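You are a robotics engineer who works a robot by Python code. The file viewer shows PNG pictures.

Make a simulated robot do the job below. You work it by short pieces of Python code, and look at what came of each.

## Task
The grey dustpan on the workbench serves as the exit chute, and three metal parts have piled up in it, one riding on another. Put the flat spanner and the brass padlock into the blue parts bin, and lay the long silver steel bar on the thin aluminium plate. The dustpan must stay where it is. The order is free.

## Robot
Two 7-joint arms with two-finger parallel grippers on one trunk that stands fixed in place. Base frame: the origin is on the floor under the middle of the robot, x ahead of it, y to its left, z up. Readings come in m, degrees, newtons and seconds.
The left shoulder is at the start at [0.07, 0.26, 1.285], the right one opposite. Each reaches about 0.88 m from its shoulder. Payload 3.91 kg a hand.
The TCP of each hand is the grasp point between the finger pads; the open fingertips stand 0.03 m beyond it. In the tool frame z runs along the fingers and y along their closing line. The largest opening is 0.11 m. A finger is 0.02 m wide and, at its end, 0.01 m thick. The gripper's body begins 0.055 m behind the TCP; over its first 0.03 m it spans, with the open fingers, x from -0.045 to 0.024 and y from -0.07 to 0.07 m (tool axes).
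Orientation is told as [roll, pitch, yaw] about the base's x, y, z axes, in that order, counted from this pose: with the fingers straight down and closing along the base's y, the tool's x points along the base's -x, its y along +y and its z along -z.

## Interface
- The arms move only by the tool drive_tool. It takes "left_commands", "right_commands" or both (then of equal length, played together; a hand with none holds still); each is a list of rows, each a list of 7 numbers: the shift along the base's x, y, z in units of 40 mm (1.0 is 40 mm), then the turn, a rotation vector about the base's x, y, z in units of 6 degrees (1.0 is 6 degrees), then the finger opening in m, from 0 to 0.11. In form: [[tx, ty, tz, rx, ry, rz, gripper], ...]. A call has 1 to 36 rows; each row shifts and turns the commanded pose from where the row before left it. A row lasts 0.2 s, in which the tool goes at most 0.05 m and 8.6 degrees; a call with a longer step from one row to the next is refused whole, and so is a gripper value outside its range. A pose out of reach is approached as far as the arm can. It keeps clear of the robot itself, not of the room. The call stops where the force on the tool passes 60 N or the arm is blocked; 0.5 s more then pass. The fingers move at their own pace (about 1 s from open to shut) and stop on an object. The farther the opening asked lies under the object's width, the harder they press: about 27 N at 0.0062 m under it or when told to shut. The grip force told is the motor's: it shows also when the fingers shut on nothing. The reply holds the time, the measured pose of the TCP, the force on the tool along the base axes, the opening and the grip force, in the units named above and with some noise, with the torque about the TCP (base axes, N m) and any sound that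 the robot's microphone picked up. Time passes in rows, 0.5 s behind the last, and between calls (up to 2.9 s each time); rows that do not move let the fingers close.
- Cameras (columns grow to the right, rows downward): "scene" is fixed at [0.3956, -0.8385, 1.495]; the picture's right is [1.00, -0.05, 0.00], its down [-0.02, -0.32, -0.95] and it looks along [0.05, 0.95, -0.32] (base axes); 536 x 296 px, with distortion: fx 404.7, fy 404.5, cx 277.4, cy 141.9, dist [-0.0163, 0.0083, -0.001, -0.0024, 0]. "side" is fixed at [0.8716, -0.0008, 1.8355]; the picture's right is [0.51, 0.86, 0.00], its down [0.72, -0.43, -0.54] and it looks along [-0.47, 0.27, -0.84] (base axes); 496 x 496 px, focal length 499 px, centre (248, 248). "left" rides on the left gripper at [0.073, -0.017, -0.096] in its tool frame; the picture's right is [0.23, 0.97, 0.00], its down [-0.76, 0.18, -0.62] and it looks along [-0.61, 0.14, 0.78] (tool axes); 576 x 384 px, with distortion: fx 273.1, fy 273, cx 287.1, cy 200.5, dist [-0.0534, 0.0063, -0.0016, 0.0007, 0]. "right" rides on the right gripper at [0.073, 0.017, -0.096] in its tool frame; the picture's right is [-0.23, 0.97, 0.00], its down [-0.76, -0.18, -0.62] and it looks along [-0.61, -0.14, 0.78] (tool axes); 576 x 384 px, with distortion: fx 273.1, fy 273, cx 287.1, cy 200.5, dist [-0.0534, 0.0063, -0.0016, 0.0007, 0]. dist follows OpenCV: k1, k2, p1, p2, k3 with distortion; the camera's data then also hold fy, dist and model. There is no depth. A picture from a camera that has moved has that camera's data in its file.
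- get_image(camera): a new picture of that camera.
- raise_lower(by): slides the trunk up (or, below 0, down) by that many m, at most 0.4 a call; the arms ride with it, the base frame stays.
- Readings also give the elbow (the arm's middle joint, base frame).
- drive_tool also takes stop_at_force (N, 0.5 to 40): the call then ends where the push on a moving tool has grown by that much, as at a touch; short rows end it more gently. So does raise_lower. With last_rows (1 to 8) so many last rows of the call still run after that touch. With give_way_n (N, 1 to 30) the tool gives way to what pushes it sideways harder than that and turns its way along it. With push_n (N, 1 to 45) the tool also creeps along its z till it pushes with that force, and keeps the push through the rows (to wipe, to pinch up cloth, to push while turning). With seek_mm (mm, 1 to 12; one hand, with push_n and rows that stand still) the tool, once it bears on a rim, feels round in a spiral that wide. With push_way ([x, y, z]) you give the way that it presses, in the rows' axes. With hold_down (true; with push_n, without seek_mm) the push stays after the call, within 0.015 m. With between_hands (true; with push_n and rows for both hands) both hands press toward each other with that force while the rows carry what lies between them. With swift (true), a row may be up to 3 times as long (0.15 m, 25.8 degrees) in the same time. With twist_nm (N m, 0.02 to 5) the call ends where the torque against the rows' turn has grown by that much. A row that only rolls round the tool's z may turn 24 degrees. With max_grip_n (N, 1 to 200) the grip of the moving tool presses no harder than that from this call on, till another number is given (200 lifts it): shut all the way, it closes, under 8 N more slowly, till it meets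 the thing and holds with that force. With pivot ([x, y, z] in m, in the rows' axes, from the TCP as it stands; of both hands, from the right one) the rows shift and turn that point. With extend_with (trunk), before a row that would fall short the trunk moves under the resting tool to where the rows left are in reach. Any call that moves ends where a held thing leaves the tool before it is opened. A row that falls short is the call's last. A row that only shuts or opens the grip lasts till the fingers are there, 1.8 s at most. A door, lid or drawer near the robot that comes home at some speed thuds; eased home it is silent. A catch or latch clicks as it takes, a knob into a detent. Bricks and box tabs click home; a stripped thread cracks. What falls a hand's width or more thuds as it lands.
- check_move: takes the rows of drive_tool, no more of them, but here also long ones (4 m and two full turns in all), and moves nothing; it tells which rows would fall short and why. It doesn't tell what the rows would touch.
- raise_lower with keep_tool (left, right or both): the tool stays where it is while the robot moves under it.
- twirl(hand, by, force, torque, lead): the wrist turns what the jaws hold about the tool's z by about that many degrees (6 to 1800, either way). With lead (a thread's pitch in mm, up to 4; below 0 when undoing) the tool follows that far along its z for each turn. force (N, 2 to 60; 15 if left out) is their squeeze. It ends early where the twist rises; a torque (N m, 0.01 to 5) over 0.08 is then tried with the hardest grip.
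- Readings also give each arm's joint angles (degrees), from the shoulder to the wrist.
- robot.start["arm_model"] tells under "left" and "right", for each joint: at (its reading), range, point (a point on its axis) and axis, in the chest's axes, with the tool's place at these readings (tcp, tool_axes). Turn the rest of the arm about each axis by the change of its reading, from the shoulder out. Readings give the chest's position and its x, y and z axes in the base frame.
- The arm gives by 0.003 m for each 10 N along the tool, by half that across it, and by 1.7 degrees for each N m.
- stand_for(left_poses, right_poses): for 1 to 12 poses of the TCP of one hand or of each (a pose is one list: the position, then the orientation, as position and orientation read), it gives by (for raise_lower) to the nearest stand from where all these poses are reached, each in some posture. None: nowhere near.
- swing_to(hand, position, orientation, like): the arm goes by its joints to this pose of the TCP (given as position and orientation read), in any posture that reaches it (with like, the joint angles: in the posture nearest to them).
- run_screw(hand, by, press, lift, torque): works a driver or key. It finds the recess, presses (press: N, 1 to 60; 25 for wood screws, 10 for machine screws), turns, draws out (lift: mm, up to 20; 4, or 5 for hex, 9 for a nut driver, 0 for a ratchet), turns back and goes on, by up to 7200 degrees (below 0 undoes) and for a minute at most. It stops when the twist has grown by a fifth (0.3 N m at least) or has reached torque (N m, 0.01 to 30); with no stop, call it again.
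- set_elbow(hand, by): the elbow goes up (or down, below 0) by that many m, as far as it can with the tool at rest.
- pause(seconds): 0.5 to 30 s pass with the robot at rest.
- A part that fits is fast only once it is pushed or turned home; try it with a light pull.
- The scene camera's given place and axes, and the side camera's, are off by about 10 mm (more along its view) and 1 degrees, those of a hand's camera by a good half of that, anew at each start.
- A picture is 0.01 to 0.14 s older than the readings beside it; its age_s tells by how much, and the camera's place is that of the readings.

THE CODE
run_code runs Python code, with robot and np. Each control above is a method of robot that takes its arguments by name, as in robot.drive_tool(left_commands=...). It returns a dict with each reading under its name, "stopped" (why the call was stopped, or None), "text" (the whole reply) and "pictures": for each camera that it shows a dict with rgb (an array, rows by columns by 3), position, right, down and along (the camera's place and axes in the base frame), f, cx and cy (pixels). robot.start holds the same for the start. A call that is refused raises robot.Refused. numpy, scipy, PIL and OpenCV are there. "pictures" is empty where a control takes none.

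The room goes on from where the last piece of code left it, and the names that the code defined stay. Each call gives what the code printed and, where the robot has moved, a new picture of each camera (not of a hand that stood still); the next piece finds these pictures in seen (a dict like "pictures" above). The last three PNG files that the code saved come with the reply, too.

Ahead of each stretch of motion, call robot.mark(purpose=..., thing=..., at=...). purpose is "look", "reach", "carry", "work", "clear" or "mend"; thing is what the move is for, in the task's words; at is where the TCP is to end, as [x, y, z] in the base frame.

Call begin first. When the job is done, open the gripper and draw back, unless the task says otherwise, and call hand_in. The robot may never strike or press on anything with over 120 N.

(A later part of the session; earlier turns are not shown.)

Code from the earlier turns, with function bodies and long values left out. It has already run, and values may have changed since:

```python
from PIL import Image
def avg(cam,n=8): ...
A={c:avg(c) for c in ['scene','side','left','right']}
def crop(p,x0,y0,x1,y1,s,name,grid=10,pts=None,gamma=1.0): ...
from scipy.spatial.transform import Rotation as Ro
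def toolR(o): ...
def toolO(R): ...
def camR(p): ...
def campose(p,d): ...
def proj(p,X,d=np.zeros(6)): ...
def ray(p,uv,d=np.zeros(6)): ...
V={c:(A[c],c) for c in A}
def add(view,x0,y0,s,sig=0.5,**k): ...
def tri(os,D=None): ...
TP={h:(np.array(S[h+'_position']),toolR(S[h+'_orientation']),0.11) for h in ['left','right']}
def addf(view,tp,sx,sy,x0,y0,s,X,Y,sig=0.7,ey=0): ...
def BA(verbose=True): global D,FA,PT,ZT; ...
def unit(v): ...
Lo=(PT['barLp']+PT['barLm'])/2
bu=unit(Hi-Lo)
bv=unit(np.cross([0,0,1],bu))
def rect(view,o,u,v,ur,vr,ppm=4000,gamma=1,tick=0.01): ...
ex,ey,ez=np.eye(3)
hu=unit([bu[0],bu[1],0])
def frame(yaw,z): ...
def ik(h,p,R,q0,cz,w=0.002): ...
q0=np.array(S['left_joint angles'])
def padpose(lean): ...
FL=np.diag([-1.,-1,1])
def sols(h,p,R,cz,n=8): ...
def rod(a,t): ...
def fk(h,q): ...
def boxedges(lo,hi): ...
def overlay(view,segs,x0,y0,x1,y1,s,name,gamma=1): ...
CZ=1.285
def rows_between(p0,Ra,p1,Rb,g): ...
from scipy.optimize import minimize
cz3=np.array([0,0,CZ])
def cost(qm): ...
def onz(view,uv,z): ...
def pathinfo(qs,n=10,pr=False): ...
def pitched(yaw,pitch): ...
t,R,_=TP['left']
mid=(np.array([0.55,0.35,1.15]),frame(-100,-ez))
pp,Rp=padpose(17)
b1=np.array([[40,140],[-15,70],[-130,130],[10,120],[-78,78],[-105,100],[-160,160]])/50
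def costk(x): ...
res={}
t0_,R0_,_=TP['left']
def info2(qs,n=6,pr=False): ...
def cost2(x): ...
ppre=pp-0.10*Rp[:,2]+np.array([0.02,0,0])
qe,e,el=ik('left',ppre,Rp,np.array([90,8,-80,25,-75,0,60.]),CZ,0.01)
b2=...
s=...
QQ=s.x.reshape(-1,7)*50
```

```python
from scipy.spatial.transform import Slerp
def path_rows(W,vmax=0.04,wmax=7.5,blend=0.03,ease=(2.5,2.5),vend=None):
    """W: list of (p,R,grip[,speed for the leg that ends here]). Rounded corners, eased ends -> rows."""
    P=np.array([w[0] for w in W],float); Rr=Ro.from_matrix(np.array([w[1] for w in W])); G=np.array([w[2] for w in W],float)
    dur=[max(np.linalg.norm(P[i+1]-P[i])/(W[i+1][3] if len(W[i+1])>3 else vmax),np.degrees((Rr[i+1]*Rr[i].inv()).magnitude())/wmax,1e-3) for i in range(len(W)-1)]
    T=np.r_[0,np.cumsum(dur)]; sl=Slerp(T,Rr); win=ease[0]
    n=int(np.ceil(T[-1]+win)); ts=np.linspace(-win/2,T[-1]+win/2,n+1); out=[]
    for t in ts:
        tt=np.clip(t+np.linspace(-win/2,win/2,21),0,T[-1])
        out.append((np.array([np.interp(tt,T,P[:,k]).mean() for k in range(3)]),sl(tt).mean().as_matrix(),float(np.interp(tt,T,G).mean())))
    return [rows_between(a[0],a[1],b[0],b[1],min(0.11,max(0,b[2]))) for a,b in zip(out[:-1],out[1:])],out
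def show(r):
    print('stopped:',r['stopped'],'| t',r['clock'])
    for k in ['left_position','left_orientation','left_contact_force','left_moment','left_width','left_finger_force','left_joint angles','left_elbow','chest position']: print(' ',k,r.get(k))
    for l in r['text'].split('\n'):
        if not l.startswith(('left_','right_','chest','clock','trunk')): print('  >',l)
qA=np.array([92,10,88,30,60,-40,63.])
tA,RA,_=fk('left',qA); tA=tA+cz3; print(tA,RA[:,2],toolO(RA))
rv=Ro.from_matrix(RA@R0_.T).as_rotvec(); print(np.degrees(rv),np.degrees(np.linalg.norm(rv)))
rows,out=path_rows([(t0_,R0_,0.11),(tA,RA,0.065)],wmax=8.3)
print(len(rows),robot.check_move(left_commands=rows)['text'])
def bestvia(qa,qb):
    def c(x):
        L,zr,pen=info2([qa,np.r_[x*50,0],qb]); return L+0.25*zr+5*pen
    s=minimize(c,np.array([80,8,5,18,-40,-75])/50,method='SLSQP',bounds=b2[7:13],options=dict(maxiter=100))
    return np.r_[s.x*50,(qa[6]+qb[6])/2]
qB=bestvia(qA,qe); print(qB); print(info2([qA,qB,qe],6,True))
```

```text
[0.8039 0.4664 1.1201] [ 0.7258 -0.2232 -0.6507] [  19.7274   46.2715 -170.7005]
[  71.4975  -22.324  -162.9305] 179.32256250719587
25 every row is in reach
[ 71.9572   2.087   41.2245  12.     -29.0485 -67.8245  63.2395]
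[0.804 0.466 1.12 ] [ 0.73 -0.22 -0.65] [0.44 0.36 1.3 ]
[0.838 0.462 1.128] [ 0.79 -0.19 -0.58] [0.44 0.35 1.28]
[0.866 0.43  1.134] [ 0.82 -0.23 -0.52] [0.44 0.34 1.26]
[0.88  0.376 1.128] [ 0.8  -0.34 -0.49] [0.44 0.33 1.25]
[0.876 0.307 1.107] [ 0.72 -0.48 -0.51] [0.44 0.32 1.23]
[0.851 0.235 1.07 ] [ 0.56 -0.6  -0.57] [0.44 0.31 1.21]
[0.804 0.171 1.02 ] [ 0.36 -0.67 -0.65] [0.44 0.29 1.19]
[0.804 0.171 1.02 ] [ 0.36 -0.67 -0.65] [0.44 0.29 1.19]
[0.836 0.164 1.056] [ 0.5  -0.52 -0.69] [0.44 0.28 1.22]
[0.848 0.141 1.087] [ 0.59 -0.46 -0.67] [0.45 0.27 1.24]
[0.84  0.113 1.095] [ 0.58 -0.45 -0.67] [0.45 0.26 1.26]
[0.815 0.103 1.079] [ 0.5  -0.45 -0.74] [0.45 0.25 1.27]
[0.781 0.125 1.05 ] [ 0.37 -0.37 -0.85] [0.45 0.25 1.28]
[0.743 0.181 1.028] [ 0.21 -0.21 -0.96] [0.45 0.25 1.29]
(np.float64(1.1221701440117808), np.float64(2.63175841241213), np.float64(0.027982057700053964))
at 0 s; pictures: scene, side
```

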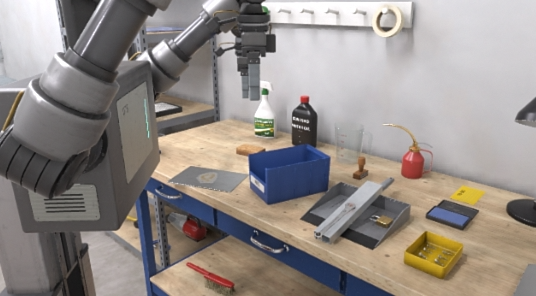

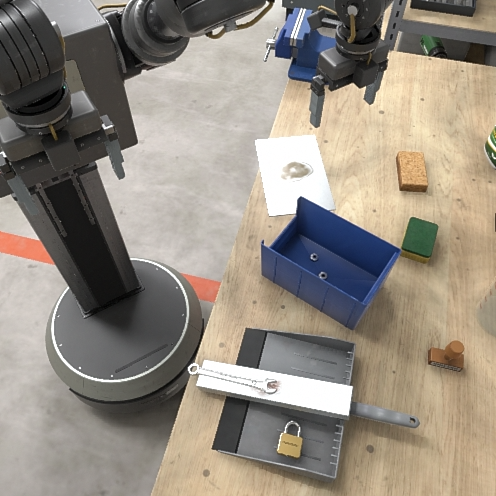

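```python
def track(out,q,cz=CZ):
    for p,R,g in out[1:]:
        q,e,el=ik('left',p,R,q,cz,0.02)
    return q,e
def bestvia(qa,qb):
    def c(x):
        L,zr,pen=info2([qa,np.r_[x*50,0],qb]); return L+0.25*zr+5*pen
    ss=[minimize(c,np.array(g)/50,method='SLSQP',bounds=b2[7:13],options=dict(maxiter=60)) for g in ([77,10,15,18,-75,-80],[80,5,0,15,0,-70],[75,8,-10,20,-50,-70])]
    s=min(ss,key=lambda s:s.fun)
    return np.r_[s.x*50,(qa[6]+qb[6])/2]
for qA in ([90,10,88,22,58,-55,90.],[93,5,90,22,65,-40,90.],[96,0,90,22,68,-20,90.]):
    tA,RA,_=fk('left',np.array(qA)); tA=tA+cz3; print(tA,RA[:,2],np.degrees(Ro.from_matrix(RA@R0_.T).as_rotvec()))
    rows,out=path_rows([(t0_,R0_,0.11),(tA,RA,0.065)],wmax=8.3)
    qq,e=track(out,q0); print(len(rows),robot.check_move(left_commands=rows)['text'],qq,e)
    qB=bestvia(qq,qe); print(qB); print(info2([qq,qB,qe],4,True))
```

```text
[0.8158 0.3788 1.1265] [ 0.6889 -0.5165 -0.5085] [  60.2093  -57.8771 -145.4288]
23 every row is in reach [ 91.5681  16.8409 105.9748  10.6709  60.6571 -36.9353  82.3465] 0.02551950334498673
[ 77.3491   7.0787  16.5263  12.     -36.0636 -62.9489  72.9128]
[0.816 0.379 1.127] [ 0.69 -0.52 -0.51] [0.42 0.4  1.29]
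[0.856 0.426 1.125] [ 0.79 -0.32 -0.52] [0.43 0.38 1.28]
[0.88  0.403 1.141] [ 0.81 -0.31 -0.5 ] [0.43 0.36 1.26]
[0.874 0.322 1.124] [ 0.69 -0.41 -0.6 ] [0.44 0.34 1.25]
[0.823 0.239 1.057] [ 0.44 -0.41 -0.8 ] [0.44 0.32 1.23]
[0.823 0.239 1.057] [ 0.44 -0.41 -0.8 ] [0.44 0.32 1.23]
[0.848 0.201 1.09 ] [ 0.58 -0.32 -0.75] [0.45 0.29 1.25]
[0.837 0.154 1.091] [ 0.58 -0.35 -0.74] [0.45 0.27 1.27]
[0.797 0.141 1.06 ] [ 0.43 -0.34 -0.84] [0.45 0.26 1.28]
[0.743 0.181 1.028] [ 0.21 -0.21 -0.96] [0.45 0.25 1.29]
(np.float64(1.02068514921328), np.float64(2.459336141677864), np.float64(0.0))
[0.8141 0.3356 1.1218] [ 0.6159 -0.4258 -0.6628] [  49.7623  -46.4645 -149.8212]
23 every row is in reach [ 95.683    9.2651 112.5705  19.2368  66.0818 -19.7126  78.248 ] 0.012814510351897759
[ 74.9189   5.3495  35.667   12.     -28.7732 -62.6363  70.8635]
[0.814 0.336 1.122] [ 0.62 -0.43 -0.66] [0.44 0.35 1.31]
[0.868 0.399 1.128] [ 0.8  -0.21 -0.56] [0.44 0.35 1.29]
[0.897 0.386 1.149] [ 0.87 -0.25 -0.43] [0.44 0.34 1.26]
[0.891 0.308 1.131] [ 0.77 -0.45 -0.45] [0.44 0.33 1.24]
[0.832 0.219 1.055] [ 0.48 -0.58 -0.66] [0.44 0.31 1.21]
[0.832 0.219 1.055] [ 0.48 -0.58 -0.66] [0.44 0.31 1.21]
[0.861 0.186 1.103] [ 0.63 -0.43 -0.65] [0.45 0.29 1.24]
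[0.849 0.133 1.112] [ 0.62 -0.44 -0.65] [0.45 0.27 1.26]
[0.802 0.12  1.071] [ 0.45 -0.41 -0.79] [0.45 0.25 1.28]
[0.743 0.181 1.028] [ 0.21 -0.21 -0.96] [0.45 0.25 1.29]
(np.float64(1.113189655472733), np.float64(2.7127483445797855), np.float64(0.0))
[0.8093 0.3249 1.1242] [ 0.5432 -0.1853 -0.8189] [  44.0553  -22.8211 -155.7056]
23 every row is in reach [100.8149   0.9797 117.5547  29.8337  63.2027   1.6594  71.9287] 0.0049310075665031615
[ 74.0638   4.4172  47.1649  14.8291 -17.0604 -60.3809  67.7038]
[0.809 0.325 1.124] [ 0.54 -0.19 -0.82] [0.44 0.29 1.34]
[0.871 0.401 1.14 ] [ 0.79  0.   -0.62] [0.45 0.3  1.31]
[0.907 0.401 1.165] [ 0.91 -0.06 -0.4 ] [0.45 0.31 1.27]
[0.907 0.332 1.146] [ 0.87 -0.33 -0.37] [0.44 0.31 1.24]
[0.853 0.247 1.059] [ 0.59 -0.57 -0.57] [0.44 0.31 1.2 ]
[0.853 0.247 1.059] [ 0.59 -0.57 -0.57] [0.44 0.31 1.2 ]
[0.887 0.205 1.131] [ 0.73 -0.41 -0.54] [0.45 0.29 1.24]
[0.87  0.128 1.146] [ 0.7  -0.47 -0.54] [0.45 0.27 1.26]
[0.813 0.104 1.088] [ 0.49 -0.46 -0.74] [0.45 0.25 1.28]
[0.743 0.181 1.028] [ 0.21 -0.21 -0.96] [0.45 0.25 1.29]
(np.float64(1.2221881446621146), np.float64(2.9437884045446654), np.float64(6.2155446109990464e-06))
at 0 s; pictures: scene, side
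```

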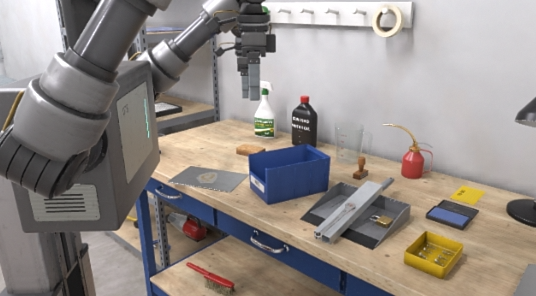

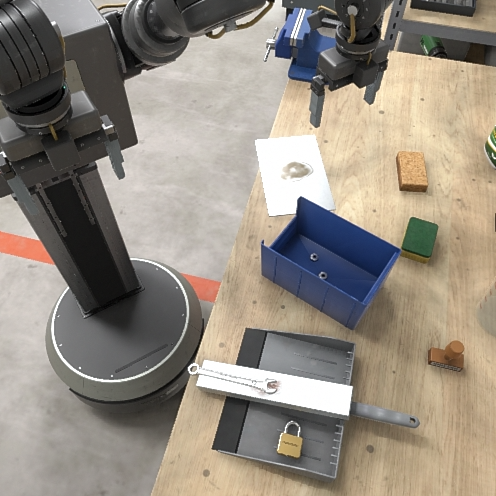

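```python
def info3(qs,n=6,pr=False):
    L=0;zr=0;pen=0
    for qa,qb in zip(qs[:-1],qs[1:]):
        F=[fk('left',qa+(qb-qa)*s) for s in np.linspace(0,1,n+1)]
        T=np.array([f[0] for f in F])+cz3; Z=np.array([f[1][:,2] for f in F]); El=np.array([f[2][3] for f in F])+cz3
        d=unit(T[-1]-T[0]); s=np.clip((T-T[0])@d,0,np.linalg.norm(T[-1]-T[0])); dev=np.linalg.norm(T-T[0]-s[:,None]*d,axis=1)
        L+=np.linalg.norm(np.diff(T,axis=0),axis=1).sum(); zr+=np.linalg.norm(np.diff(Z,axis=0),axis=1).sum()
        pen+=np.maximum(0,dev-0.15).sum()+np.maximum(0,1.18-El[:,2]).sum()+np.maximum(0,np.interp(T[:,1],[0.19,0.24,0.36],[1.02,1.05,1.10])-T[:,2]).sum()
        if pr:
            for a,b,c,e in zip(T,Z,El,dev): print(a.round(3),b.round(2),c.round(2),round(e,2))
    return L,zr,pen
ppre=pp-0.10*Rp[:,2]+np.array([0.008,0,0])
qe,e,el=ik('left',ppre,Rp,np.array([90,8,-85,30,-75,5,65.]),CZ,0.01); print(ppre,qe,e,el)
def cost3(x):
    L,zr,pen=info3([q0]+[np.r_[v*50,0] for v in x.reshape(-1,6)]+[qe]); return L+0.25*zr+5*pen
b3=np.array([[50,130],[-10,40],[20,110],[20,100],[-74,74],[-100,60],[40,140],[-12,50],[-60,60],[20,100],[-74,74],[-100,100]])/50
ss=[minimize(cost3,np.array(g)/50,method='SLSQP',bounds=b3,options=dict(maxiter=150)) for g in ([87,13,85,24,54,-60,77,10,15,22,-70,-80],[80,0,50,40,70,-70,75,5,-10,30,-60,-85])]
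for s in ss:
    QQ=s.x.reshape(-1,6)*50; print(s.fun,QQ.round(0)); print(info3([q0]+[np.r_[v,0] for v in QQ]+[qe],5,True))
```

```text
[0.7311 0.1808 1.0284] [ 88.9379   9.6306 -85.3389  32.0761 -75.814    2.2235  67.1702] 0.0008744776227219604 [0.4481 0.2928 1.2807]
1.7570558416425812 [[ 80.   7.  72.  70.  74. -82.]
 [ 71.  19.  37.  32. -74. -83.]]
[0.355 0.499 1.244] [-0. -0. -1.] [0.36 0.25 1.53] 0.0
[0.434 0.579 1.234] [ 0.21  0.28 -0.94] [0.4  0.27 1.48] 0.07
[0.517 0.628 1.23 ] [ 0.44  0.43 -0.79] [0.43 0.28 1.42] 0.11
[0.599 0.639 1.218] [ 0.67  0.39 -0.63] [0.44 0.3  1.35] 0.11
[0.663 0.612 1.188] [ 0.85  0.19 -0.49] [0.45 0.32 1.29] 0.07
[0.696 0.561 1.141] [ 0.91 -0.13 -0.39] [0.44 0.33 1.23] 0.0
[0.696 0.561 1.141] [ 0.91 -0.13 -0.39] [0.44 0.33 1.23] 0.0
[0.73  0.584 1.167] [ 0.89 -0.14 -0.44] [0.43 0.35 1.22] 0.05
[0.767 0.571 1.19 ] [ 0.85 -0.19 -0.49] [0.43 0.36 1.21] 0.09
[0.791 0.525 1.19 ] [ 0.78 -0.26 -0.57] [0.42 0.38 1.21] 0.1
[0.789 0.464 1.158] [ 0.66 -0.32 -0.67] [0.42 0.39 1.2 ] 0.07
[0.751 0.411 1.1  ] [ 0.49 -0.37 -0.79] [0.41 0.4  1.2 ] 0.0
[0.751 0.411 1.1  ] [ 0.49 -0.37 -0.79] [0.41 0.4  1.2 ] 0.0
[0.783 0.334 1.127] [ 0.52 -0.34 -0.78] [0.42 0.38 1.22] 0.06
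[0.793 0.257 1.128] [ 0.51 -0.34 -0.79] [0.44 0.35 1.24] 0.09
[0.783 0.197 1.106] [ 0.45 -0.34 -0.83] [0.44 0.33 1.26] 0.08
[0.76  0.17  1.067] [ 0.34 -0.3  -0.89] [0.45 0.31 1.27] 0.05
[0.731 0.181 1.028] [ 0.21 -0.21 -0.96] [0.45 0.29 1.28] 0.0
(np.float64(1.0807245393991445), np.float64(2.6861345746467338), np.float64(0.0))
1.735208985639268 [[ 72.   4.  67.  80.  74. -82.]
 [ 72.  23.  33.  30. -74. -80.]]
[0.355 0.499 1.244] [-0. -0. -1.] [0.36 0.25 1.53] 0.0
[0.424 0.577 1.226] [ 0.18  0.29 -0.94] [0.4  0.26 1.47] 0.06
[0.497 0.629 1.215] [ 0.38  0.46 -0.8 ] [0.43 0.28 1.4 ] 0.1
[0.57  0.645 1.196] [ 0.6   0.47 -0.65] [0.45 0.29 1.33] 0.11
[0.63  0.623 1.158] [ 0.79  0.29 -0.53] [0.45 0.3  1.25] 0.07
[0.661 0.573 1.1  ] [ 0.88 -0.01 -0.47] [0.43 0.32 1.18] 0.0
[0.661 0.573 1.1  ] [ 0.88 -0.01 -0.47] [0.43 0.32 1.18] 0.0
[0.706 0.599 1.14 ] [ 0.86 -0.03 -0.5 ] [0.43 0.34 1.18] 0.07
[0.752 0.588 1.173] [ 0.84 -0.09 -0.54] [0.42 0.36 1.19] 0.11
[0.784 0.545 1.18 ] [ 0.78 -0.17 -0.6 ] [0.42 0.38 1.2 ] 0.12
[0.785 0.488 1.154] [ 0.67 -0.26 -0.7 ] [0.41 0.4  1.2 ] 0.08
[0.745 0.441 1.102] [ 0.49 -0.34 -0.8 ] [0.4  0.42 1.21] 0.0
[0.745 0.441 1.102] [ 0.49 -0.34 -0.8 ] [0.4  0.42 1.21] 0.0
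[0.779 0.363 1.123] [ 0.52 -0.31 -0.8 ] [0.42 0.4  1.23] 0.06
[0.791 0.284 1.122] [ 0.51 -0.32 -0.8 ] [0.43 0.37 1.24] 0.08
[0.783 0.219 1.101] [ 0.45 -0.32 -0.84] [0.44 0.34 1.26] 0.08
[0.761 0.182 1.066] [ 0.34 -0.29 -0.89] [0.45 0.31 1.27] 0.05
[0.731 0.181 1.028] [ 0.21 -0.21 -0.96] [0.45 0.29 1.28] 0.0
(np.float64(1.0898560201383534), np.float64(2.5644667934400336), np.float64(5.2717804583934935e-06))
at 0 s; pictures: none, as the robot has not moved
```

```python
def cost3(x):
    L,zr,pen=info3([q0]+[np.r_[v*50,0] for v in x.reshape(-1,6)]+[qe]); return L+0.08*zr+5*pen
b3=np.array([[50,130],[-10,40],[20,120],[20,110],[-76,76],[-100,60],[40,140],[-12,50],[-60,60],[20,100],[-76,76],[-100,100]])/50
ss=[minimize(cost3,np.array(g)/50,method='SLSQP',bounds=b3,options=dict(maxiter=150)) for g in ([87,13,85,24,54,-60,77,10,15,22,-70,-80],[80,0,50,60,70,-70,75,5,-10,30,-60,-85])]
for s in ss:
    QQ=s.x.reshape(-1,6)*50; print(s.fun,QQ.round(0)); print(info3([q0]+[np.r_[v,0] for v in QQ]+[qe],5,True))
```

```text
1.2260887438223529 [[  81.   -1.   89.   79.   76. -100.]
 [  73.   18.   60.   20.  -76.  -93.]]
[0.355 0.499 1.244] [-0. -0. -1.] [0.36 0.25 1.53] 0.0
[0.455 0.556 1.221] [ 0.27  0.24 -0.93] [0.4  0.26 1.48] 0.06
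[0.554 0.578 1.206] [ 0.57  0.31 -0.76] [0.43 0.26 1.42] 0.1
[0.637 0.562 1.19 ] [ 0.82  0.21 -0.54] [0.44 0.27 1.36] 0.09
[0.689 0.52  1.17 ] [ 0.96 -0.02 -0.27] [0.45 0.28 1.29] 0.05
[0.702 0.471 1.147] [ 0.97 -0.26  0.02] [0.44 0.28 1.23] 0.0
[0.702 0.471 1.147] [ 0.97 -0.26  0.02] [0.44 0.28 1.23] 0.0
[0.732 0.482 1.151] [ 0.88 -0.46 -0.11] [0.44 0.31 1.22] 0.03
[0.76  0.476 1.156] [ 0.77 -0.57 -0.28] [0.44 0.33 1.21] 0.06
[0.776 0.45  1.154] [ 0.65 -0.62 -0.44] [0.43 0.35 1.21] 0.07
[0.771 0.407 1.135] [ 0.53 -0.64 -0.56] [0.42 0.38 1.2 ] 0.05
[0.734 0.362 1.1  ] [ 0.39 -0.66 -0.65] [0.41 0.4  1.2 ] 0.0
[0.734 0.362 1.1  ] [ 0.39 -0.66 -0.65] [0.41 0.4  1.2 ] 0.0
[0.768 0.318 1.127] [ 0.44 -0.53 -0.72] [0.43 0.38 1.23] 0.05
[0.787 0.26  1.138] [ 0.47 -0.45 -0.76] [0.44 0.36 1.25] 0.09
[0.786 0.204 1.123] [ 0.45 -0.39 -0.8 ] [0.44 0.33 1.27] 0.1
[0.766 0.171 1.082] [ 0.36 -0.33 -0.88] [0.45 0.31 1.28] 0.06
[0.731 0.181 1.028] [ 0.21 -0.21 -0.96] [0.45 0.29 1.28] 0.0
(np.float64(0.9410639353955186), np.float64(3.511167143126592), np.float64(0.0))
1.242568505270161 [[  73.   -6.   76.   80.   76. -100.]
 [  73.    9.   25.   27.  -76.  -85.]]
[0.355 0.499 1.244] [-0. -0. -1.] [0.36 0.25 1.53] 0.0
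[0.45  0.561 1.225] [ 0.25  0.28 -0.93] [0.4  0.25 1.47] 0.08
[0.548 0.585 1.211] [ 0.53  0.38 -0.76] [0.43 0.25 1.4 ] 0.13
[0.635 0.563 1.188] [ 0.78  0.27 -0.56] [0.45 0.25 1.33] 0.13
[0.69  0.503 1.15 ] [ 0.93 -0.01 -0.37] [0.45 0.25 1.25] 0.08
[0.701 0.429 1.103] [ 0.92 -0.35 -0.17] [0.43 0.25 1.18] 0.0
[0.701 0.429 1.103] [ 0.92 -0.35 -0.17] [0.43 0.25 1.18] 0.0
[0.742 0.43  1.127] [ 0.81 -0.48 -0.35] [0.44 0.27 1.19] 0.05
[0.781 0.41  1.149] [ 0.69 -0.49 -0.54] [0.44 0.29 1.19] 0.09
[0.804 0.366 1.152] [ 0.58 -0.44 -0.68] [0.44 0.3  1.19] 0.1
[0.797 0.311 1.124] [ 0.46 -0.4  -0.79] [0.43 0.32 1.2 ] 0.08
[0.749 0.271 1.068] [ 0.29 -0.36 -0.89] [0.43 0.33 1.2 ] 0.0
[0.749 0.271 1.068] [ 0.29 -0.36 -0.89] [0.43 0.33 1.2 ] 0.0
[0.771 0.231 1.092] [ 0.37 -0.32 -0.87] [0.44 0.32 1.23] 0.05
[0.778 0.192 1.098] [ 0.41 -0.3  -0.86] [0.44 0.31 1.24] 0.07
[0.772 0.165 1.085] [ 0.39 -0.29 -0.87] [0.45 0.3  1.26] 0.07
[0.755 0.159 1.059] [ 0.32 -0.27 -0.91] [0.45 0.3  1.27] 0.04
[0.731 0.181 1.028] [ 0.21 -0.21 -0.96] [0.45 0.29 1.28] 0.0
(np.float64(0.9786409365593851), np.float64(3.2459132200617713), np.float64(0.0))
at 0 s; pictures: none, as the robot has not moved
```

```python
qA=np.array([79,0,78,75,74,-93,120.]); qB=np.array([74,13,35,26,-73,-85,95.])
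print(info3([q0,qA,qB,qe],4,True))
def fl(v): return [float(x) for x in v]
def swing(q):
    t,R,_=fk('left',q); return robot.swing_to(hand='left',position=fl(t+cz3),orientation=fl(toolO(R)),like=fl(q))
robot.mark(purpose='reach',thing='brass padlock',at=fl(pp))
for q in (qA,qB,qe):
    try: r=swing(q)
    except robot.Refused as ex_: print('refused',ex_); break
    show(r)
    if r['stopped'] or np.abs(np.array(r['left_joint angles'])-q).max()>20: break
```

```text
[0.355 0.499 1.244] [-0. -0. -1.] [0.36 0.25 1.53] 0.0
[0.47  0.58  1.228] [ 0.31  0.32 -0.9 ] [0.41 0.26 1.46] 0.09
[0.586 0.602 1.217] [ 0.65  0.37 -0.67] [0.44 0.27 1.38] 0.12
[0.676 0.562 1.188] [ 0.89  0.12 -0.43] [0.45 0.28 1.3 ] 0.08
[0.711 0.485 1.142] [ 0.94 -0.28 -0.19] [0.44 0.29 1.22] 0.0
[0.711 0.485 1.142] [ 0.94 -0.28 -0.19] [0.44 0.29 1.22] 0.0
[0.757 0.491 1.168] [ 0.85 -0.39 -0.36] [0.44 0.31 1.22] 0.05
[0.797 0.454 1.185] [ 0.73 -0.43 -0.53] [0.44 0.33 1.21] 0.09
[0.805 0.384 1.162] [ 0.58 -0.45 -0.68] [0.43 0.35 1.21] 0.08
[0.758 0.318 1.096] [ 0.37 -0.46 -0.81] [0.43 0.36 1.21] 0.0
[0.758 0.318 1.096] [ 0.37 -0.46 -0.81] [0.43 0.36 1.21] 0.0
[0.787 0.257 1.124] [ 0.46 -0.37 -0.81] [0.44 0.34 1.24] 0.06
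[0.789 0.196 1.119] [ 0.46 -0.34 -0.82] [0.44 0.32 1.26] 0.09
[0.768 0.164 1.08 ] [ 0.37 -0.31 -0.88] [0.45 0.3  1.27] 0.06
[0.731 0.181 1.028] [ 0.21 -0.21 -0.96] [0.45 0.29 1.28] 0.0
(np.float64(1.003531068607249), np.float64(3.12475221563647), np.float64(0.0))
stopped: None | t 3.4
  left_position [0.711, 0.4844, 1.142]
  left_orientation [78.7, -5.3, -105.5]
  left_contact_force [0.0, 0.0, 0.6]
  left_moment [-0.02, 0.0, -0.01]
  left_width 0.1101
  left_finger_force 0.1
  left_joint angles [78.1, -1.4, 77.1, 77.1, 67.3, -93.7, 127.2]
  left_elbow [0.4403, 0.2801, 1.216]
  chest position [0.0012, 0.0005, 1.2843]
stopped: None | t 6.9
  left_position [0.7588, 0.3189, 1.096]
  left_orientation [-35.8, 4.9, 45.3]
  left_contact_force [-0.1, -0.2, 0.7]
  left_moment [0.02, -0.01, -0.01]
  left_width 0.1101
  left_finger_force 0.1
  left_joint angles [74.2, 13.3, 34.5, 25.4, -73.2, -84.4, 95.3]
  left_elbow [0.4251, 0.3627, 1.2115]
  chest position [-0.0001, 0.0002, 1.2851]
stopped: None | t 10.8
  left_position [0.7301, 0.1821, 1.0275]
  left_orientation [-0.1, -17.2, -44.7]
  left_contact_force [0.9, -0.1, 0.7]
  left_moment [-0.02, -0.02, 0.02]
  left_width 0.1101
  left_finger_force 0.2
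  left_joint angles [89.1, 10.3, -86.3, 34.0, -75.2, 2.9, 68.8]
  left_elbow [0.4484, 0.2981, 1.2798]
  chest position [-0.0003, 0.0006, 1.2855]
at 11 s; pictures: scene, left, side
```

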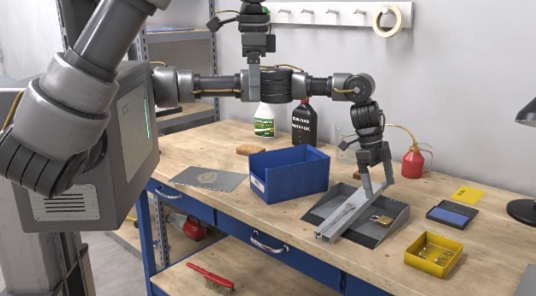

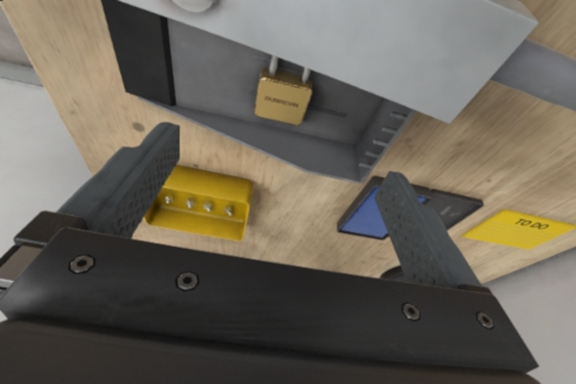

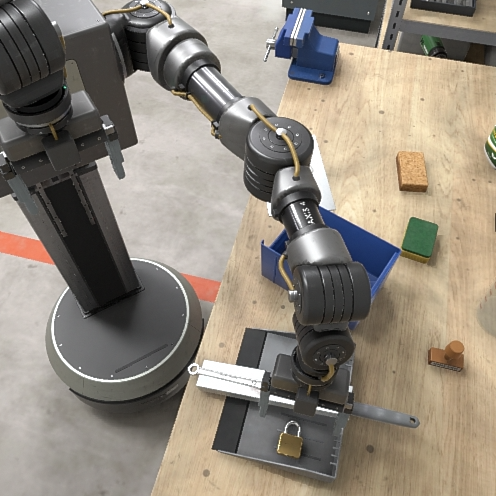

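```python
L1=avg('left'); V['L1']=(L1,'left'); V['side1']=(avg('side'),'side'); V['scene1']=(avg('scene'),'scene')
def toolpose_est(r):
    q=np.array(r['left_joint angles']); t,R,_=fk('left',q); return t+np.array(r['chest position']),R
TP['L1']=(np.array(r['left_position']),toolR(r['left_orientation']),0.11)
print(ppre,TP['L1'][0],toolpose_est(r)[0],Rp.T@(L1['position']-ppre),Rp.T@camR(L1),R0_.T@camR(A['left']))
print(seen['left']['position'],L1['position'])
pc=[np.array([0.749,0.155,ZT+0.018])+a*hu+b*bv for a in(-.02,.02) for b in (-.0175,.0175)]
pts=[PT[n] for n in ['barHp','barHm','lipR','bkR','k2']]+pc
crop(L1,100,0,560,240,3,'a.png',grid=20,pts=proj(L1,np.array(pts),D['left']))
t,R,_=TP['L1']; W=t+np.array([[x,y,0.03] for y in(-0.055,0.055) for x in (0.0094,-0.0094)])@R.T
crop(V['side1'][0],240,360,380,480,8,'b.png',pts=proj(V['side1'][0],W,D['side']))
crop(V['scene1'][0],340,140,420,240,10,'c.png',pts=proj(V['scene1'][0],W,D['scene']))
```

```text
[0.7311 0.1808 1.0284] [0.7301 0.1821 1.0275] [0.7301 0.1806 1.0292] [ 0.0726 -0.0175 -0.0961] [[ 0.2309 -0.759  -0.6088]
 [ 0.973   0.1801  0.1445]
 [-0.     -0.6257  0.78  ]] [[ 0.2253 -0.7624 -0.6066]
 [ 0.9743  0.1768  0.1397]
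 [ 0.0008 -0.6225  0.7826]]
[0.6497 0.2373 1.099 ] [0.6497 0.2373 1.099 ]
at 11 s; pictures: a.png, b.png, c.png
```

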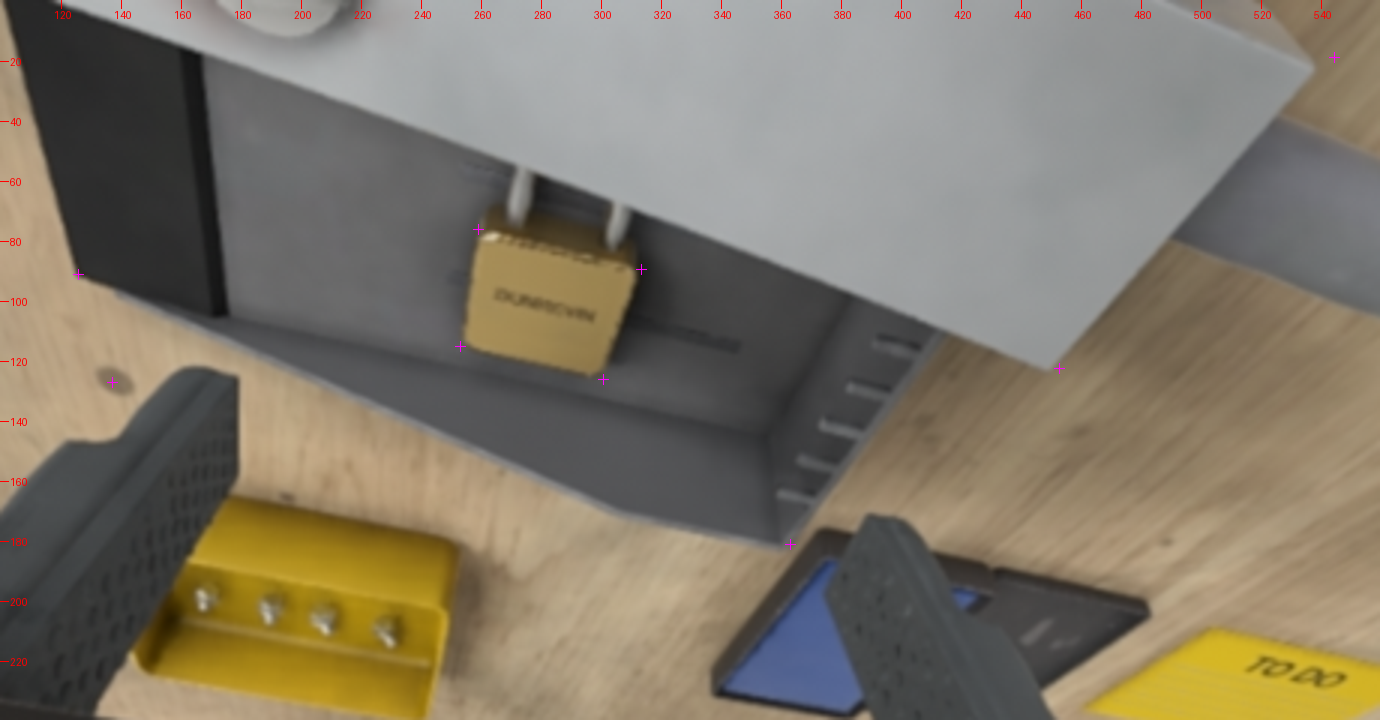

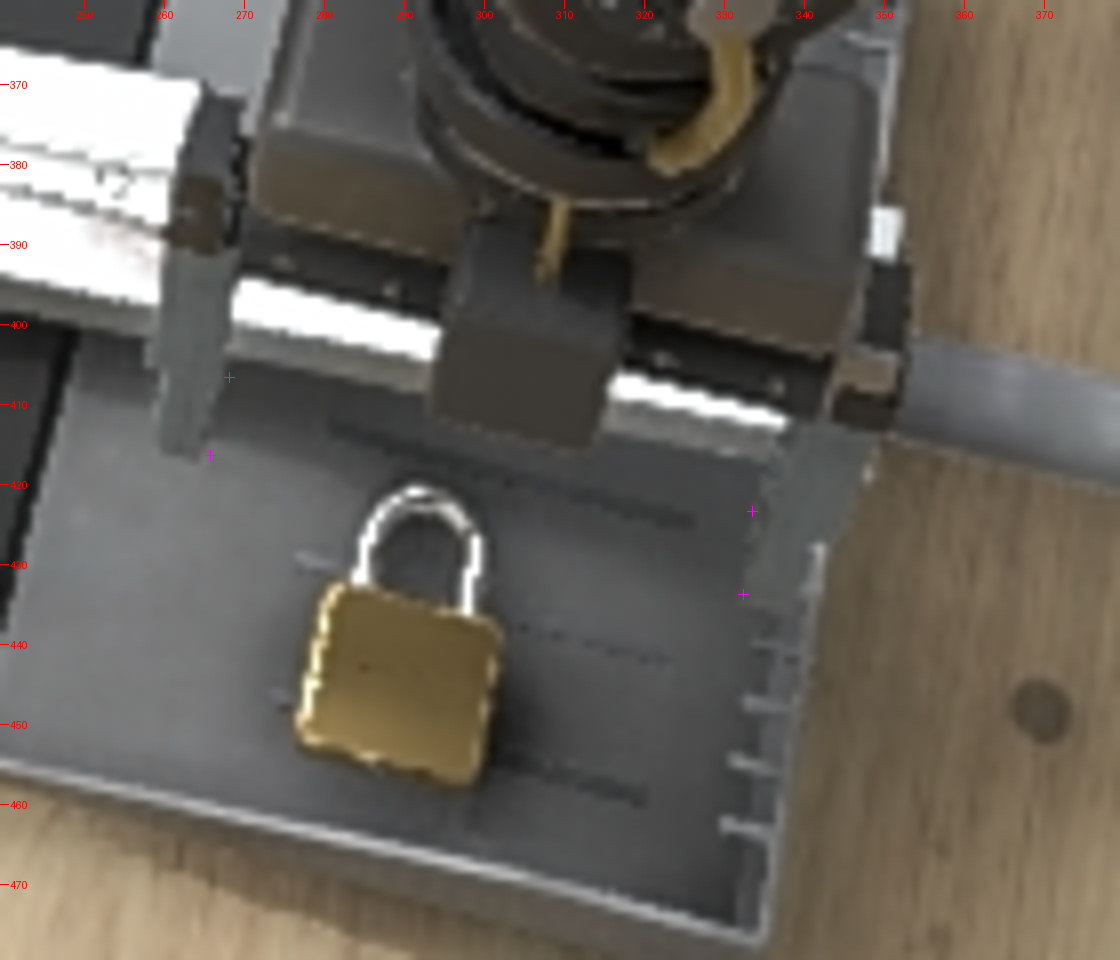

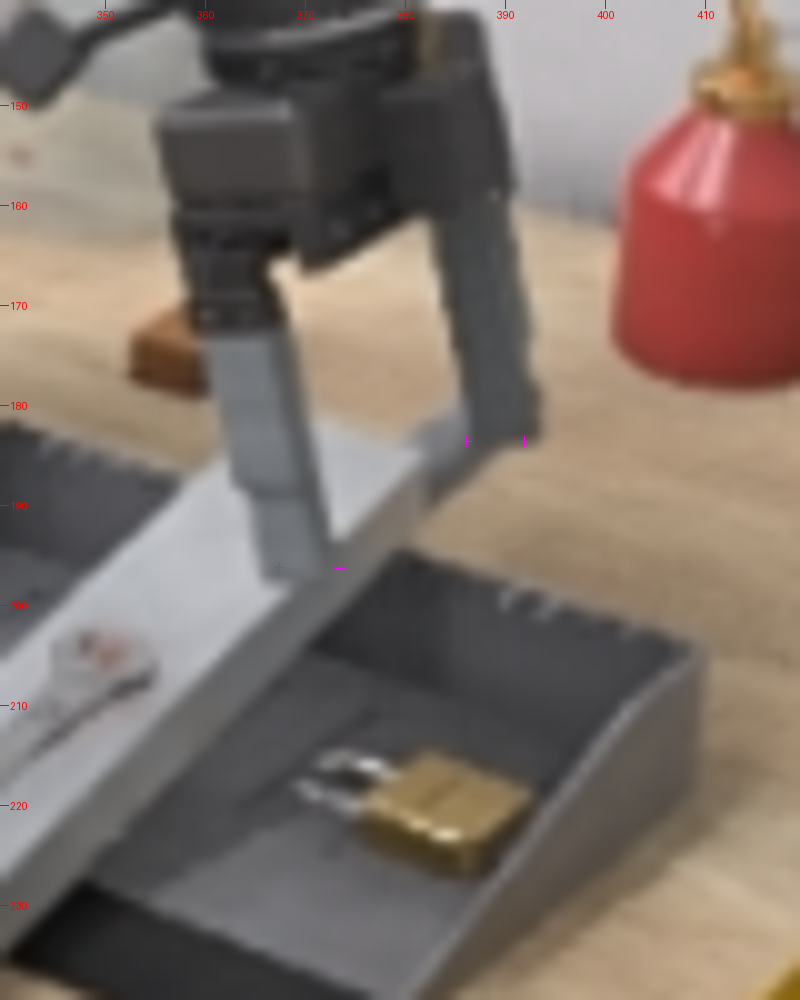

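```python
add('L1',100,0,3,1.0,lipR=(77,275),k2=(115,380),bkR=(787,548))
add('L1',100,0,3,2.0,barHp=(1316,68),barHm=(1050,372))
addf('side1','L1',-1,-1,240,360,8,205,461,1); addf('side1','L1',-1,1,240,360,8,740,600,1.5)
addf('scene1','L1',-1,-1,340,140,10,335,570,1); addf('scene1','L1',1,1,340,140,10,468,446,1)
BA(False)
for n in ['barLp','barLm','barHp','barHm','b1','b2','b3','b4','n1','n2']: print(n,PT[n])
Lo=(PT['barLp']+PT['barLm'])/2; Hi=(PT['barHp']+PT['barHm'])/2
bu=unit(Hi-Lo); bv=unit(np.cross([0,0,1],bu)); bn=np.cross(bu,bv); hu=unit([bu[0],bu[1],0])
print('len',np.linalg.norm(Hi-Lo),'yaw',np.degrees(np.arctan2(bu[1],bu[0])),'slope',np.degrees(np.arcsin(bu[2])),Lo,Hi)
o=np.array([0.749,0.155,ZT+0.018])
Image.fromarray(np.hstack([rect(v,o,hu,bv,(-0.04,0.04),(-0.06,0.07),ppm=5500) for v in ['side','L1','scene']])).save('a.png')
Bc=np.mean([PT[k] for k in('b1','b2','b3','b4')],0); ba=PT['b3']+PT['b4']-PT['b1']-PT['b2']; ba[2]=0; ba=unit(ba); bb=np.cross(ez,ba)
BY=np.degrees(np.arctan2(ba[1],ba[0])); print(Bc,BY,[(k,((PT[k]-Bc)@ba).round(4),((PT[k]-Bc)@bb).round(4)) for k in('b1','b2','b3','b4','n1','n2')])
n3=onz('left',(1031/5-.5,771/5-.5),PT['n2'][2]); print((n3-Bc)@ba,(n3-Bc)@bb)
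Image.fromarray(np.vstack([np.hstack([rect(v,np.r_[Bc[:2],z],ba,bb,(-0.14,0.14),(-0.09,0.09),ppm=2500,gamma=0.6,tick=0.02) for v in ['side','left']]) for z in (Bc[2],ZT+0.004)])).save('b.png')
```

```text
cost 17.584408943744478 zt 0.8978797681002799 fa [0.0095 0.0007 0.03  ]
scene [-0.0081  0.0018 -0.0074] [-0.1172  0.2115  0.1567]
side [-0.0068  0.0016 -0.0022] [ 0.3245  0.2829 -0.2062]
left [ 0.0004 -0.0024  0.0006] [ 0.2405  0.0355 -0.4215]
right [-0.0046  0.0007 -0.0118] [-0.1654 -0.0942 -0.0167]
  res right b1 [0.7401 0.8717]
  res left b1 [-0.0121 -1.033 ]
  res L1 k2 [-0.7373  0.6986]
  res L1 barHp [ 1.1224 -0.1432]
  res side1 ('L1', -1, 1) [ 1.04   -0.5648]
barLp [0.537  0.0961 0.9213]
barLm [0.5738 0.0619 0.9222]
barHp [0.731  0.2908 0.9777]
barHm [0.7674 0.2548 0.9779]
b1 [0.4186 0.2932 1.0235]
b2 [0.3601 0.4264 1.0218]
b3 [0.5709 0.5199 1.0226]
b4 [0.6297 0.3867 1.0227]
n1 [0.4462 0.4172 0.9095]
n2 [0.4947 0.4061 0.9098]
len 0.27975704357254794 yaw 44.99671173173619 slope 11.546045322053567 [0.5554 0.079  0.9218] [0.7492 0.2728 0.9778]
[0.4948 0.4065 1.0227] 23.91118860155121 [('b1', np.float64(-0.1156), np.float64(-0.0727)), ('b2', np.float64(-0.1152), np.float64(0.0727)), ('b3', np.float64(0.1155), np.float64(0.0728)), ('b4', np.float64(0.1152), np.float64(-0.0728)), ('n1', np.float64(-0.0401), np.float64(0.0294)), ('n2', np.float64(-0.0003), np.float64(-0.0003))]
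0.03913405181138392 -0.03038164439437027
at 11 s; pictures: a.png, b.png
```

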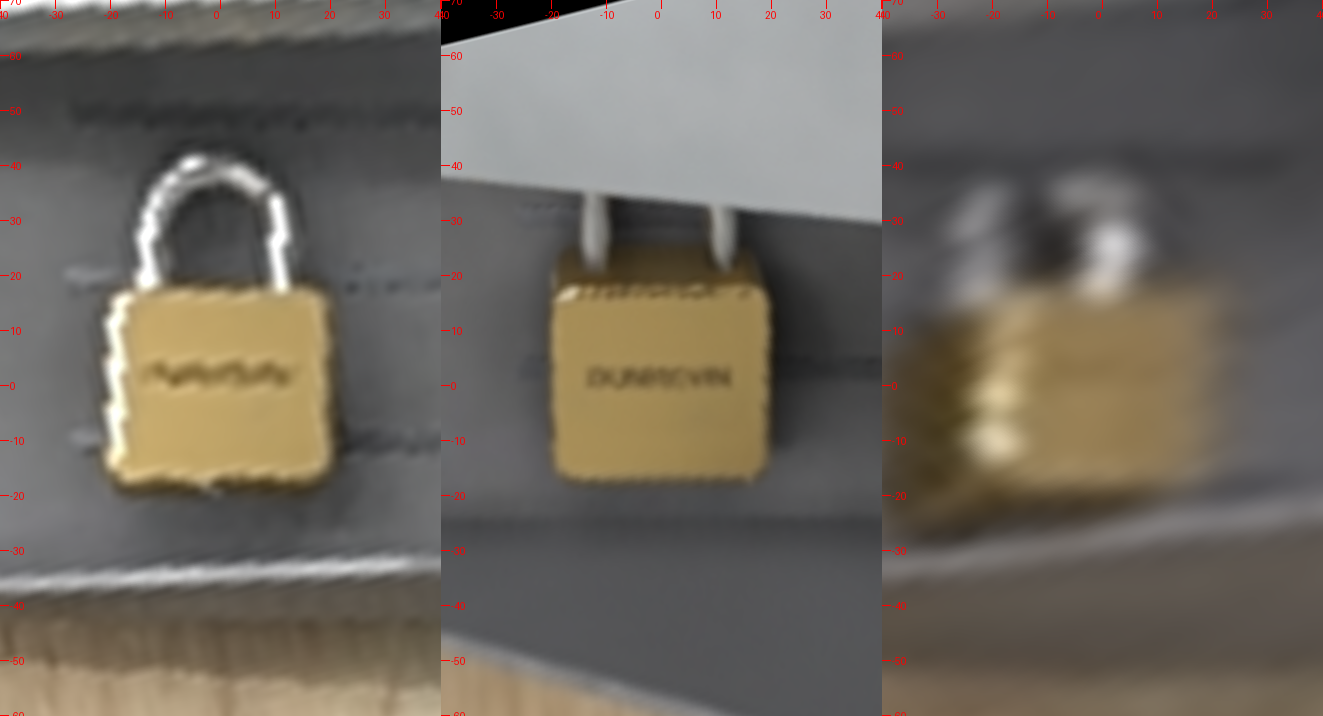

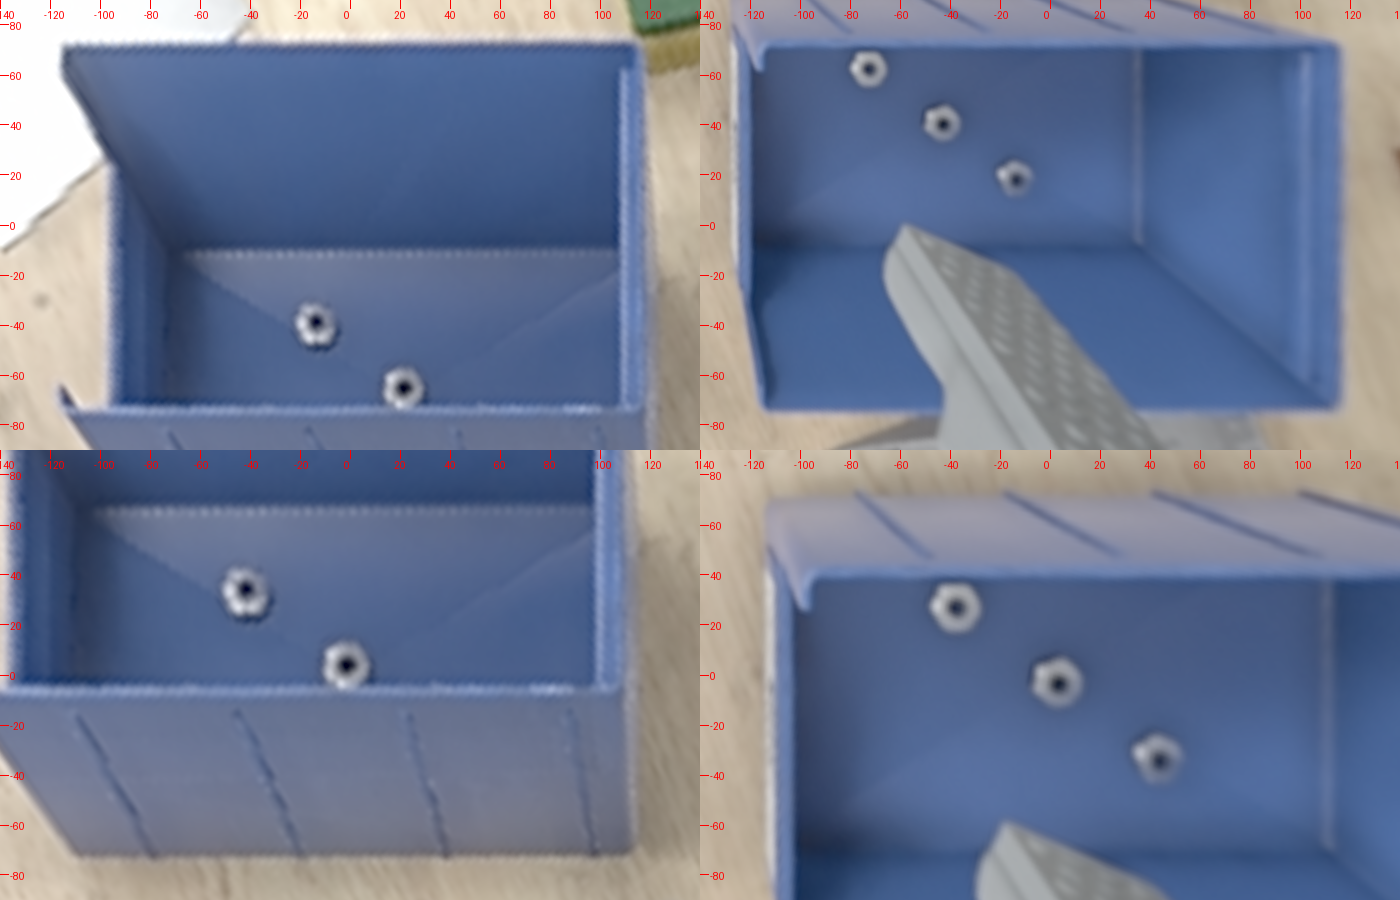

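```python
ZF=ZT+0.0035
tip=np.array([0.749,0.155,0.9058])
pp=tip-0.03*Rp[:,2]
def Rax(a,deg): return Ro.from_rotvec(unit(a)*np.radians(deg)).as_matrix()
def binp(a,b,z): return np.r_[(Bc+a*ba+b*bb)[:2],z]
GB=[([-.023,-.054,-.10],[.023,.054,-.055]),([-.045,-.016,-.097],[-.023,.016,-.06]),([.064,-.032,-.123],[.097,-.002,-.089]),([-.035,-.035,-.15],[.035,.035,-.10])]
GP=np.vstack([np.linspace(a,b,9) for lo,hi in GB for a,b in boxedges(lo,hi)])
def binclear(p,R,w=0.04,extra=None):
    F=np.vstack([np.linspace(a,b,9) for a,b in boxedges([-.011,-w/2-.012,-.055],[.011,w/2+.012,.03])])
    X=p+np.vstack([GP,F]+([extra] if extra is not None else []))@R.T-Bc; Q=np.c_[X@ba,X@bb,X[:,2]]
    walls=[([-.116,.069,-.13],[.116,.074,0]),([-.116,-.074,-.13],[.116,-.069,0]),([.111,-.074,-.13],[.117,.074,0]),([.102,-.074,-.012],[.117,.074,0]),([-.116,-.074,-.13],[-.108,.074,-.05]),([-.116,.06,-.13],[-.11,.074,0]),([-.116,-.074,-.13],[-.11,-.06,0])]
    return round(min(np.linalg.norm(np.maximum(0,np.maximum(np.array(lo)-Q,Q-np.array(hi))),axis=1).min() for lo,hi in walls),4)
Rb=Rax(ba,10)@Rax(ez,BY-2+45)@Rp
print(Rb[:,2]@ba,Rb[:,2]@bb)
pbin=binp(0.080,0.021,ZF+0.0048+0.0035+0.001)-0.03*Rb[:,2]
pover=pbin+np.array([0,0,0.15])-0.02*ba-0.006*bb
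print(pbin,[binclear(pbin+(pover-pbin)*s,Rb,0.055) for s in np.linspace(0,1,8)])
plift=pp+np.array([-0.012,0.012,0.10])
Rs1=frame(43.6,-bn)@FL; ps=Lo+0.066*bu+0.031*bn
pmid=np.array([0.58,0.25,1.10]); Rmid=frame(-60,-ez)
seq=[(ppre,Rp),(pp,Rp),(plift,Rp),(pover,Rb),(pbin,Rb),(pover,Rb),(pmid,Rmid),(ps+0.05*bn,Rs1),(ps,Rs1)]
print(robot.check_move(left_commands=[rows_between(*a,*b,0.05) for a,b in zip(seq[:-1],seq[1:])])['text'])
q=np.array(r['left_joint angles'])
for p,R in seq: q,e,el=ik('left',p,R,q,CZ,0.02); print(q.round(0),round(e,1))
```

```text
0.2922185255851638 0.1567414122149587
[0.5533 0.4503 0.939 ] [np.float64(0.0047), np.float64(0.0071), np.float64(0.0099), np.float64(0.0108), np.float64(0.0116), np.float64(0.0125), np.float64(0.0244), np.float64(0.0441)]
every row is in reach
[ 89.  10. -87.  33. -75.   3.  68.] 0.0
[  84.   -0. -117.   20.  -56.   28.   78.] 0.1
[  95.   11. -109.   43.  -64.   19.   84.] 0.0
[ 116.   49. -120.  105.  -81.   -5.  164.] 0.0
[  98.   46. -125.   94.  -64.  -16.  158.] 0.0
[ 117.   48. -121.  105.  -80.   -5.  164.] 0.0
[ 116.   25. -122.   89.  -70.   23.   91.] 0.0
[ 111.    0. -133.   86.  -56.   15.   37.] 0.0
[ 105.   -0. -136.   82.  -53.   12.   36.] 0.0
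at 11 s; pictures: scene, side
```

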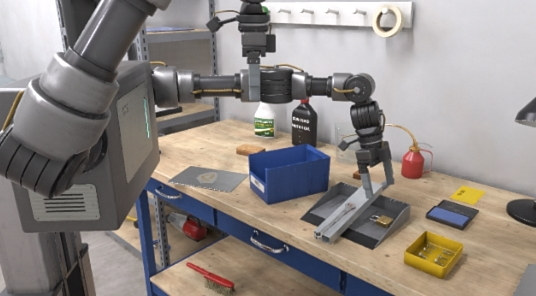

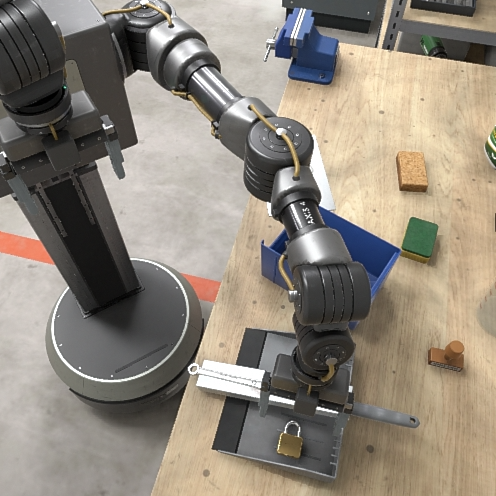

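```python
CUR=(ppre,Rp,0.11)
def go(W,extra=[],**kw):
    global CUR,r
    pk={k:kw.pop(k) for k in list(kw) if k in('vmax','wmax','ease')}
    rows,out=path_rows([CUR]+W,**pk); rows=rows+extra
    assert len(rows)<=36,len(rows)
    r=robot.drive_tool(left_commands=rows,**kw); show(r)
    if r['stopped']: CUR=(np.array(r['left_position']),toolR(r['left_orientation']),rows[-1][6])
    else: CUR=(np.array(W[-1][0]),W[-1][1],rows[-1][6])
    print('  rows',len(rows),'err mm',(np.array(r['left_position'])-W[-1][0])*1000,'deg',np.degrees(Ro.from_matrix(toolR(r['left_orientation'])@W[-1][1].T).as_rotvec()))
    return r
def grip(w,**kw):
    global CUR,r
    r=robot.drive_tool(left_commands=[[0,0,0,0,0,0,w]],**kw); CUR=(CUR[0],CUR[1],w); show(r); return r
robot.mark(purpose='reach',thing='brass padlock',at=fl(pp))
go([(pp-0.025*Rp[:,2],Rp,0.06,0.022),(pp,Rp,0.06,0.01)])
if not r['stopped'] and np.linalg.norm(np.array(r['left_position'])-pp)<0.004 and np.linalg.norm(r['left_contact_force'])<5:
    grip(0.0)
```

```text
stopped: None | t 13.1
  left_position [0.7414, 0.1605, 0.9351]
  left_orientation [-0.1, -17.0, -45.2]
  left_contact_force [0.6, -0.7, 3.0]
  left_moment [-0.11, 0.05, 0.04]
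  left_width 0.0601
  left_finger_force 0.0
  left_joint angles [83.3, -1.9, -116.8, 15.8, -57.4, 28.9, 75.2]
  left_elbow [0.443, 0.2202, 1.2275]
  chest position [-0.0005, -0.0, 1.2856]
  > left joints allow a turn about the tool's z of: [280.0, -100.0]
  rows 9 err mm [-1.3822 -0.6864  0.6109] deg [-0.0962  0.0965 -0.2417]
stopped: None | t 14.2
  left_position [0.7417, 0.1604, 0.935]
  left_orientation [-0.2, -16.9, -45.0]
  left_contact_force [-0.2, -0.3, 2.0]
  left_moment [-0.13, 0.01, -0.01]
  left_width 0.039
  left_finger_force 27.2
  left_joint angles [83.3, -2.0, -118.1, 15.9, -56.7, 29.9, 76.2]
  left_elbow [0.4412, 0.2197, 1.2258]
  chest position [0.0006, -0.0008, 1.2861]
  > left joints allow a turn about the tool's z of: [280.0, -100.0]
at 14 s; pictures: scene, left, side
```

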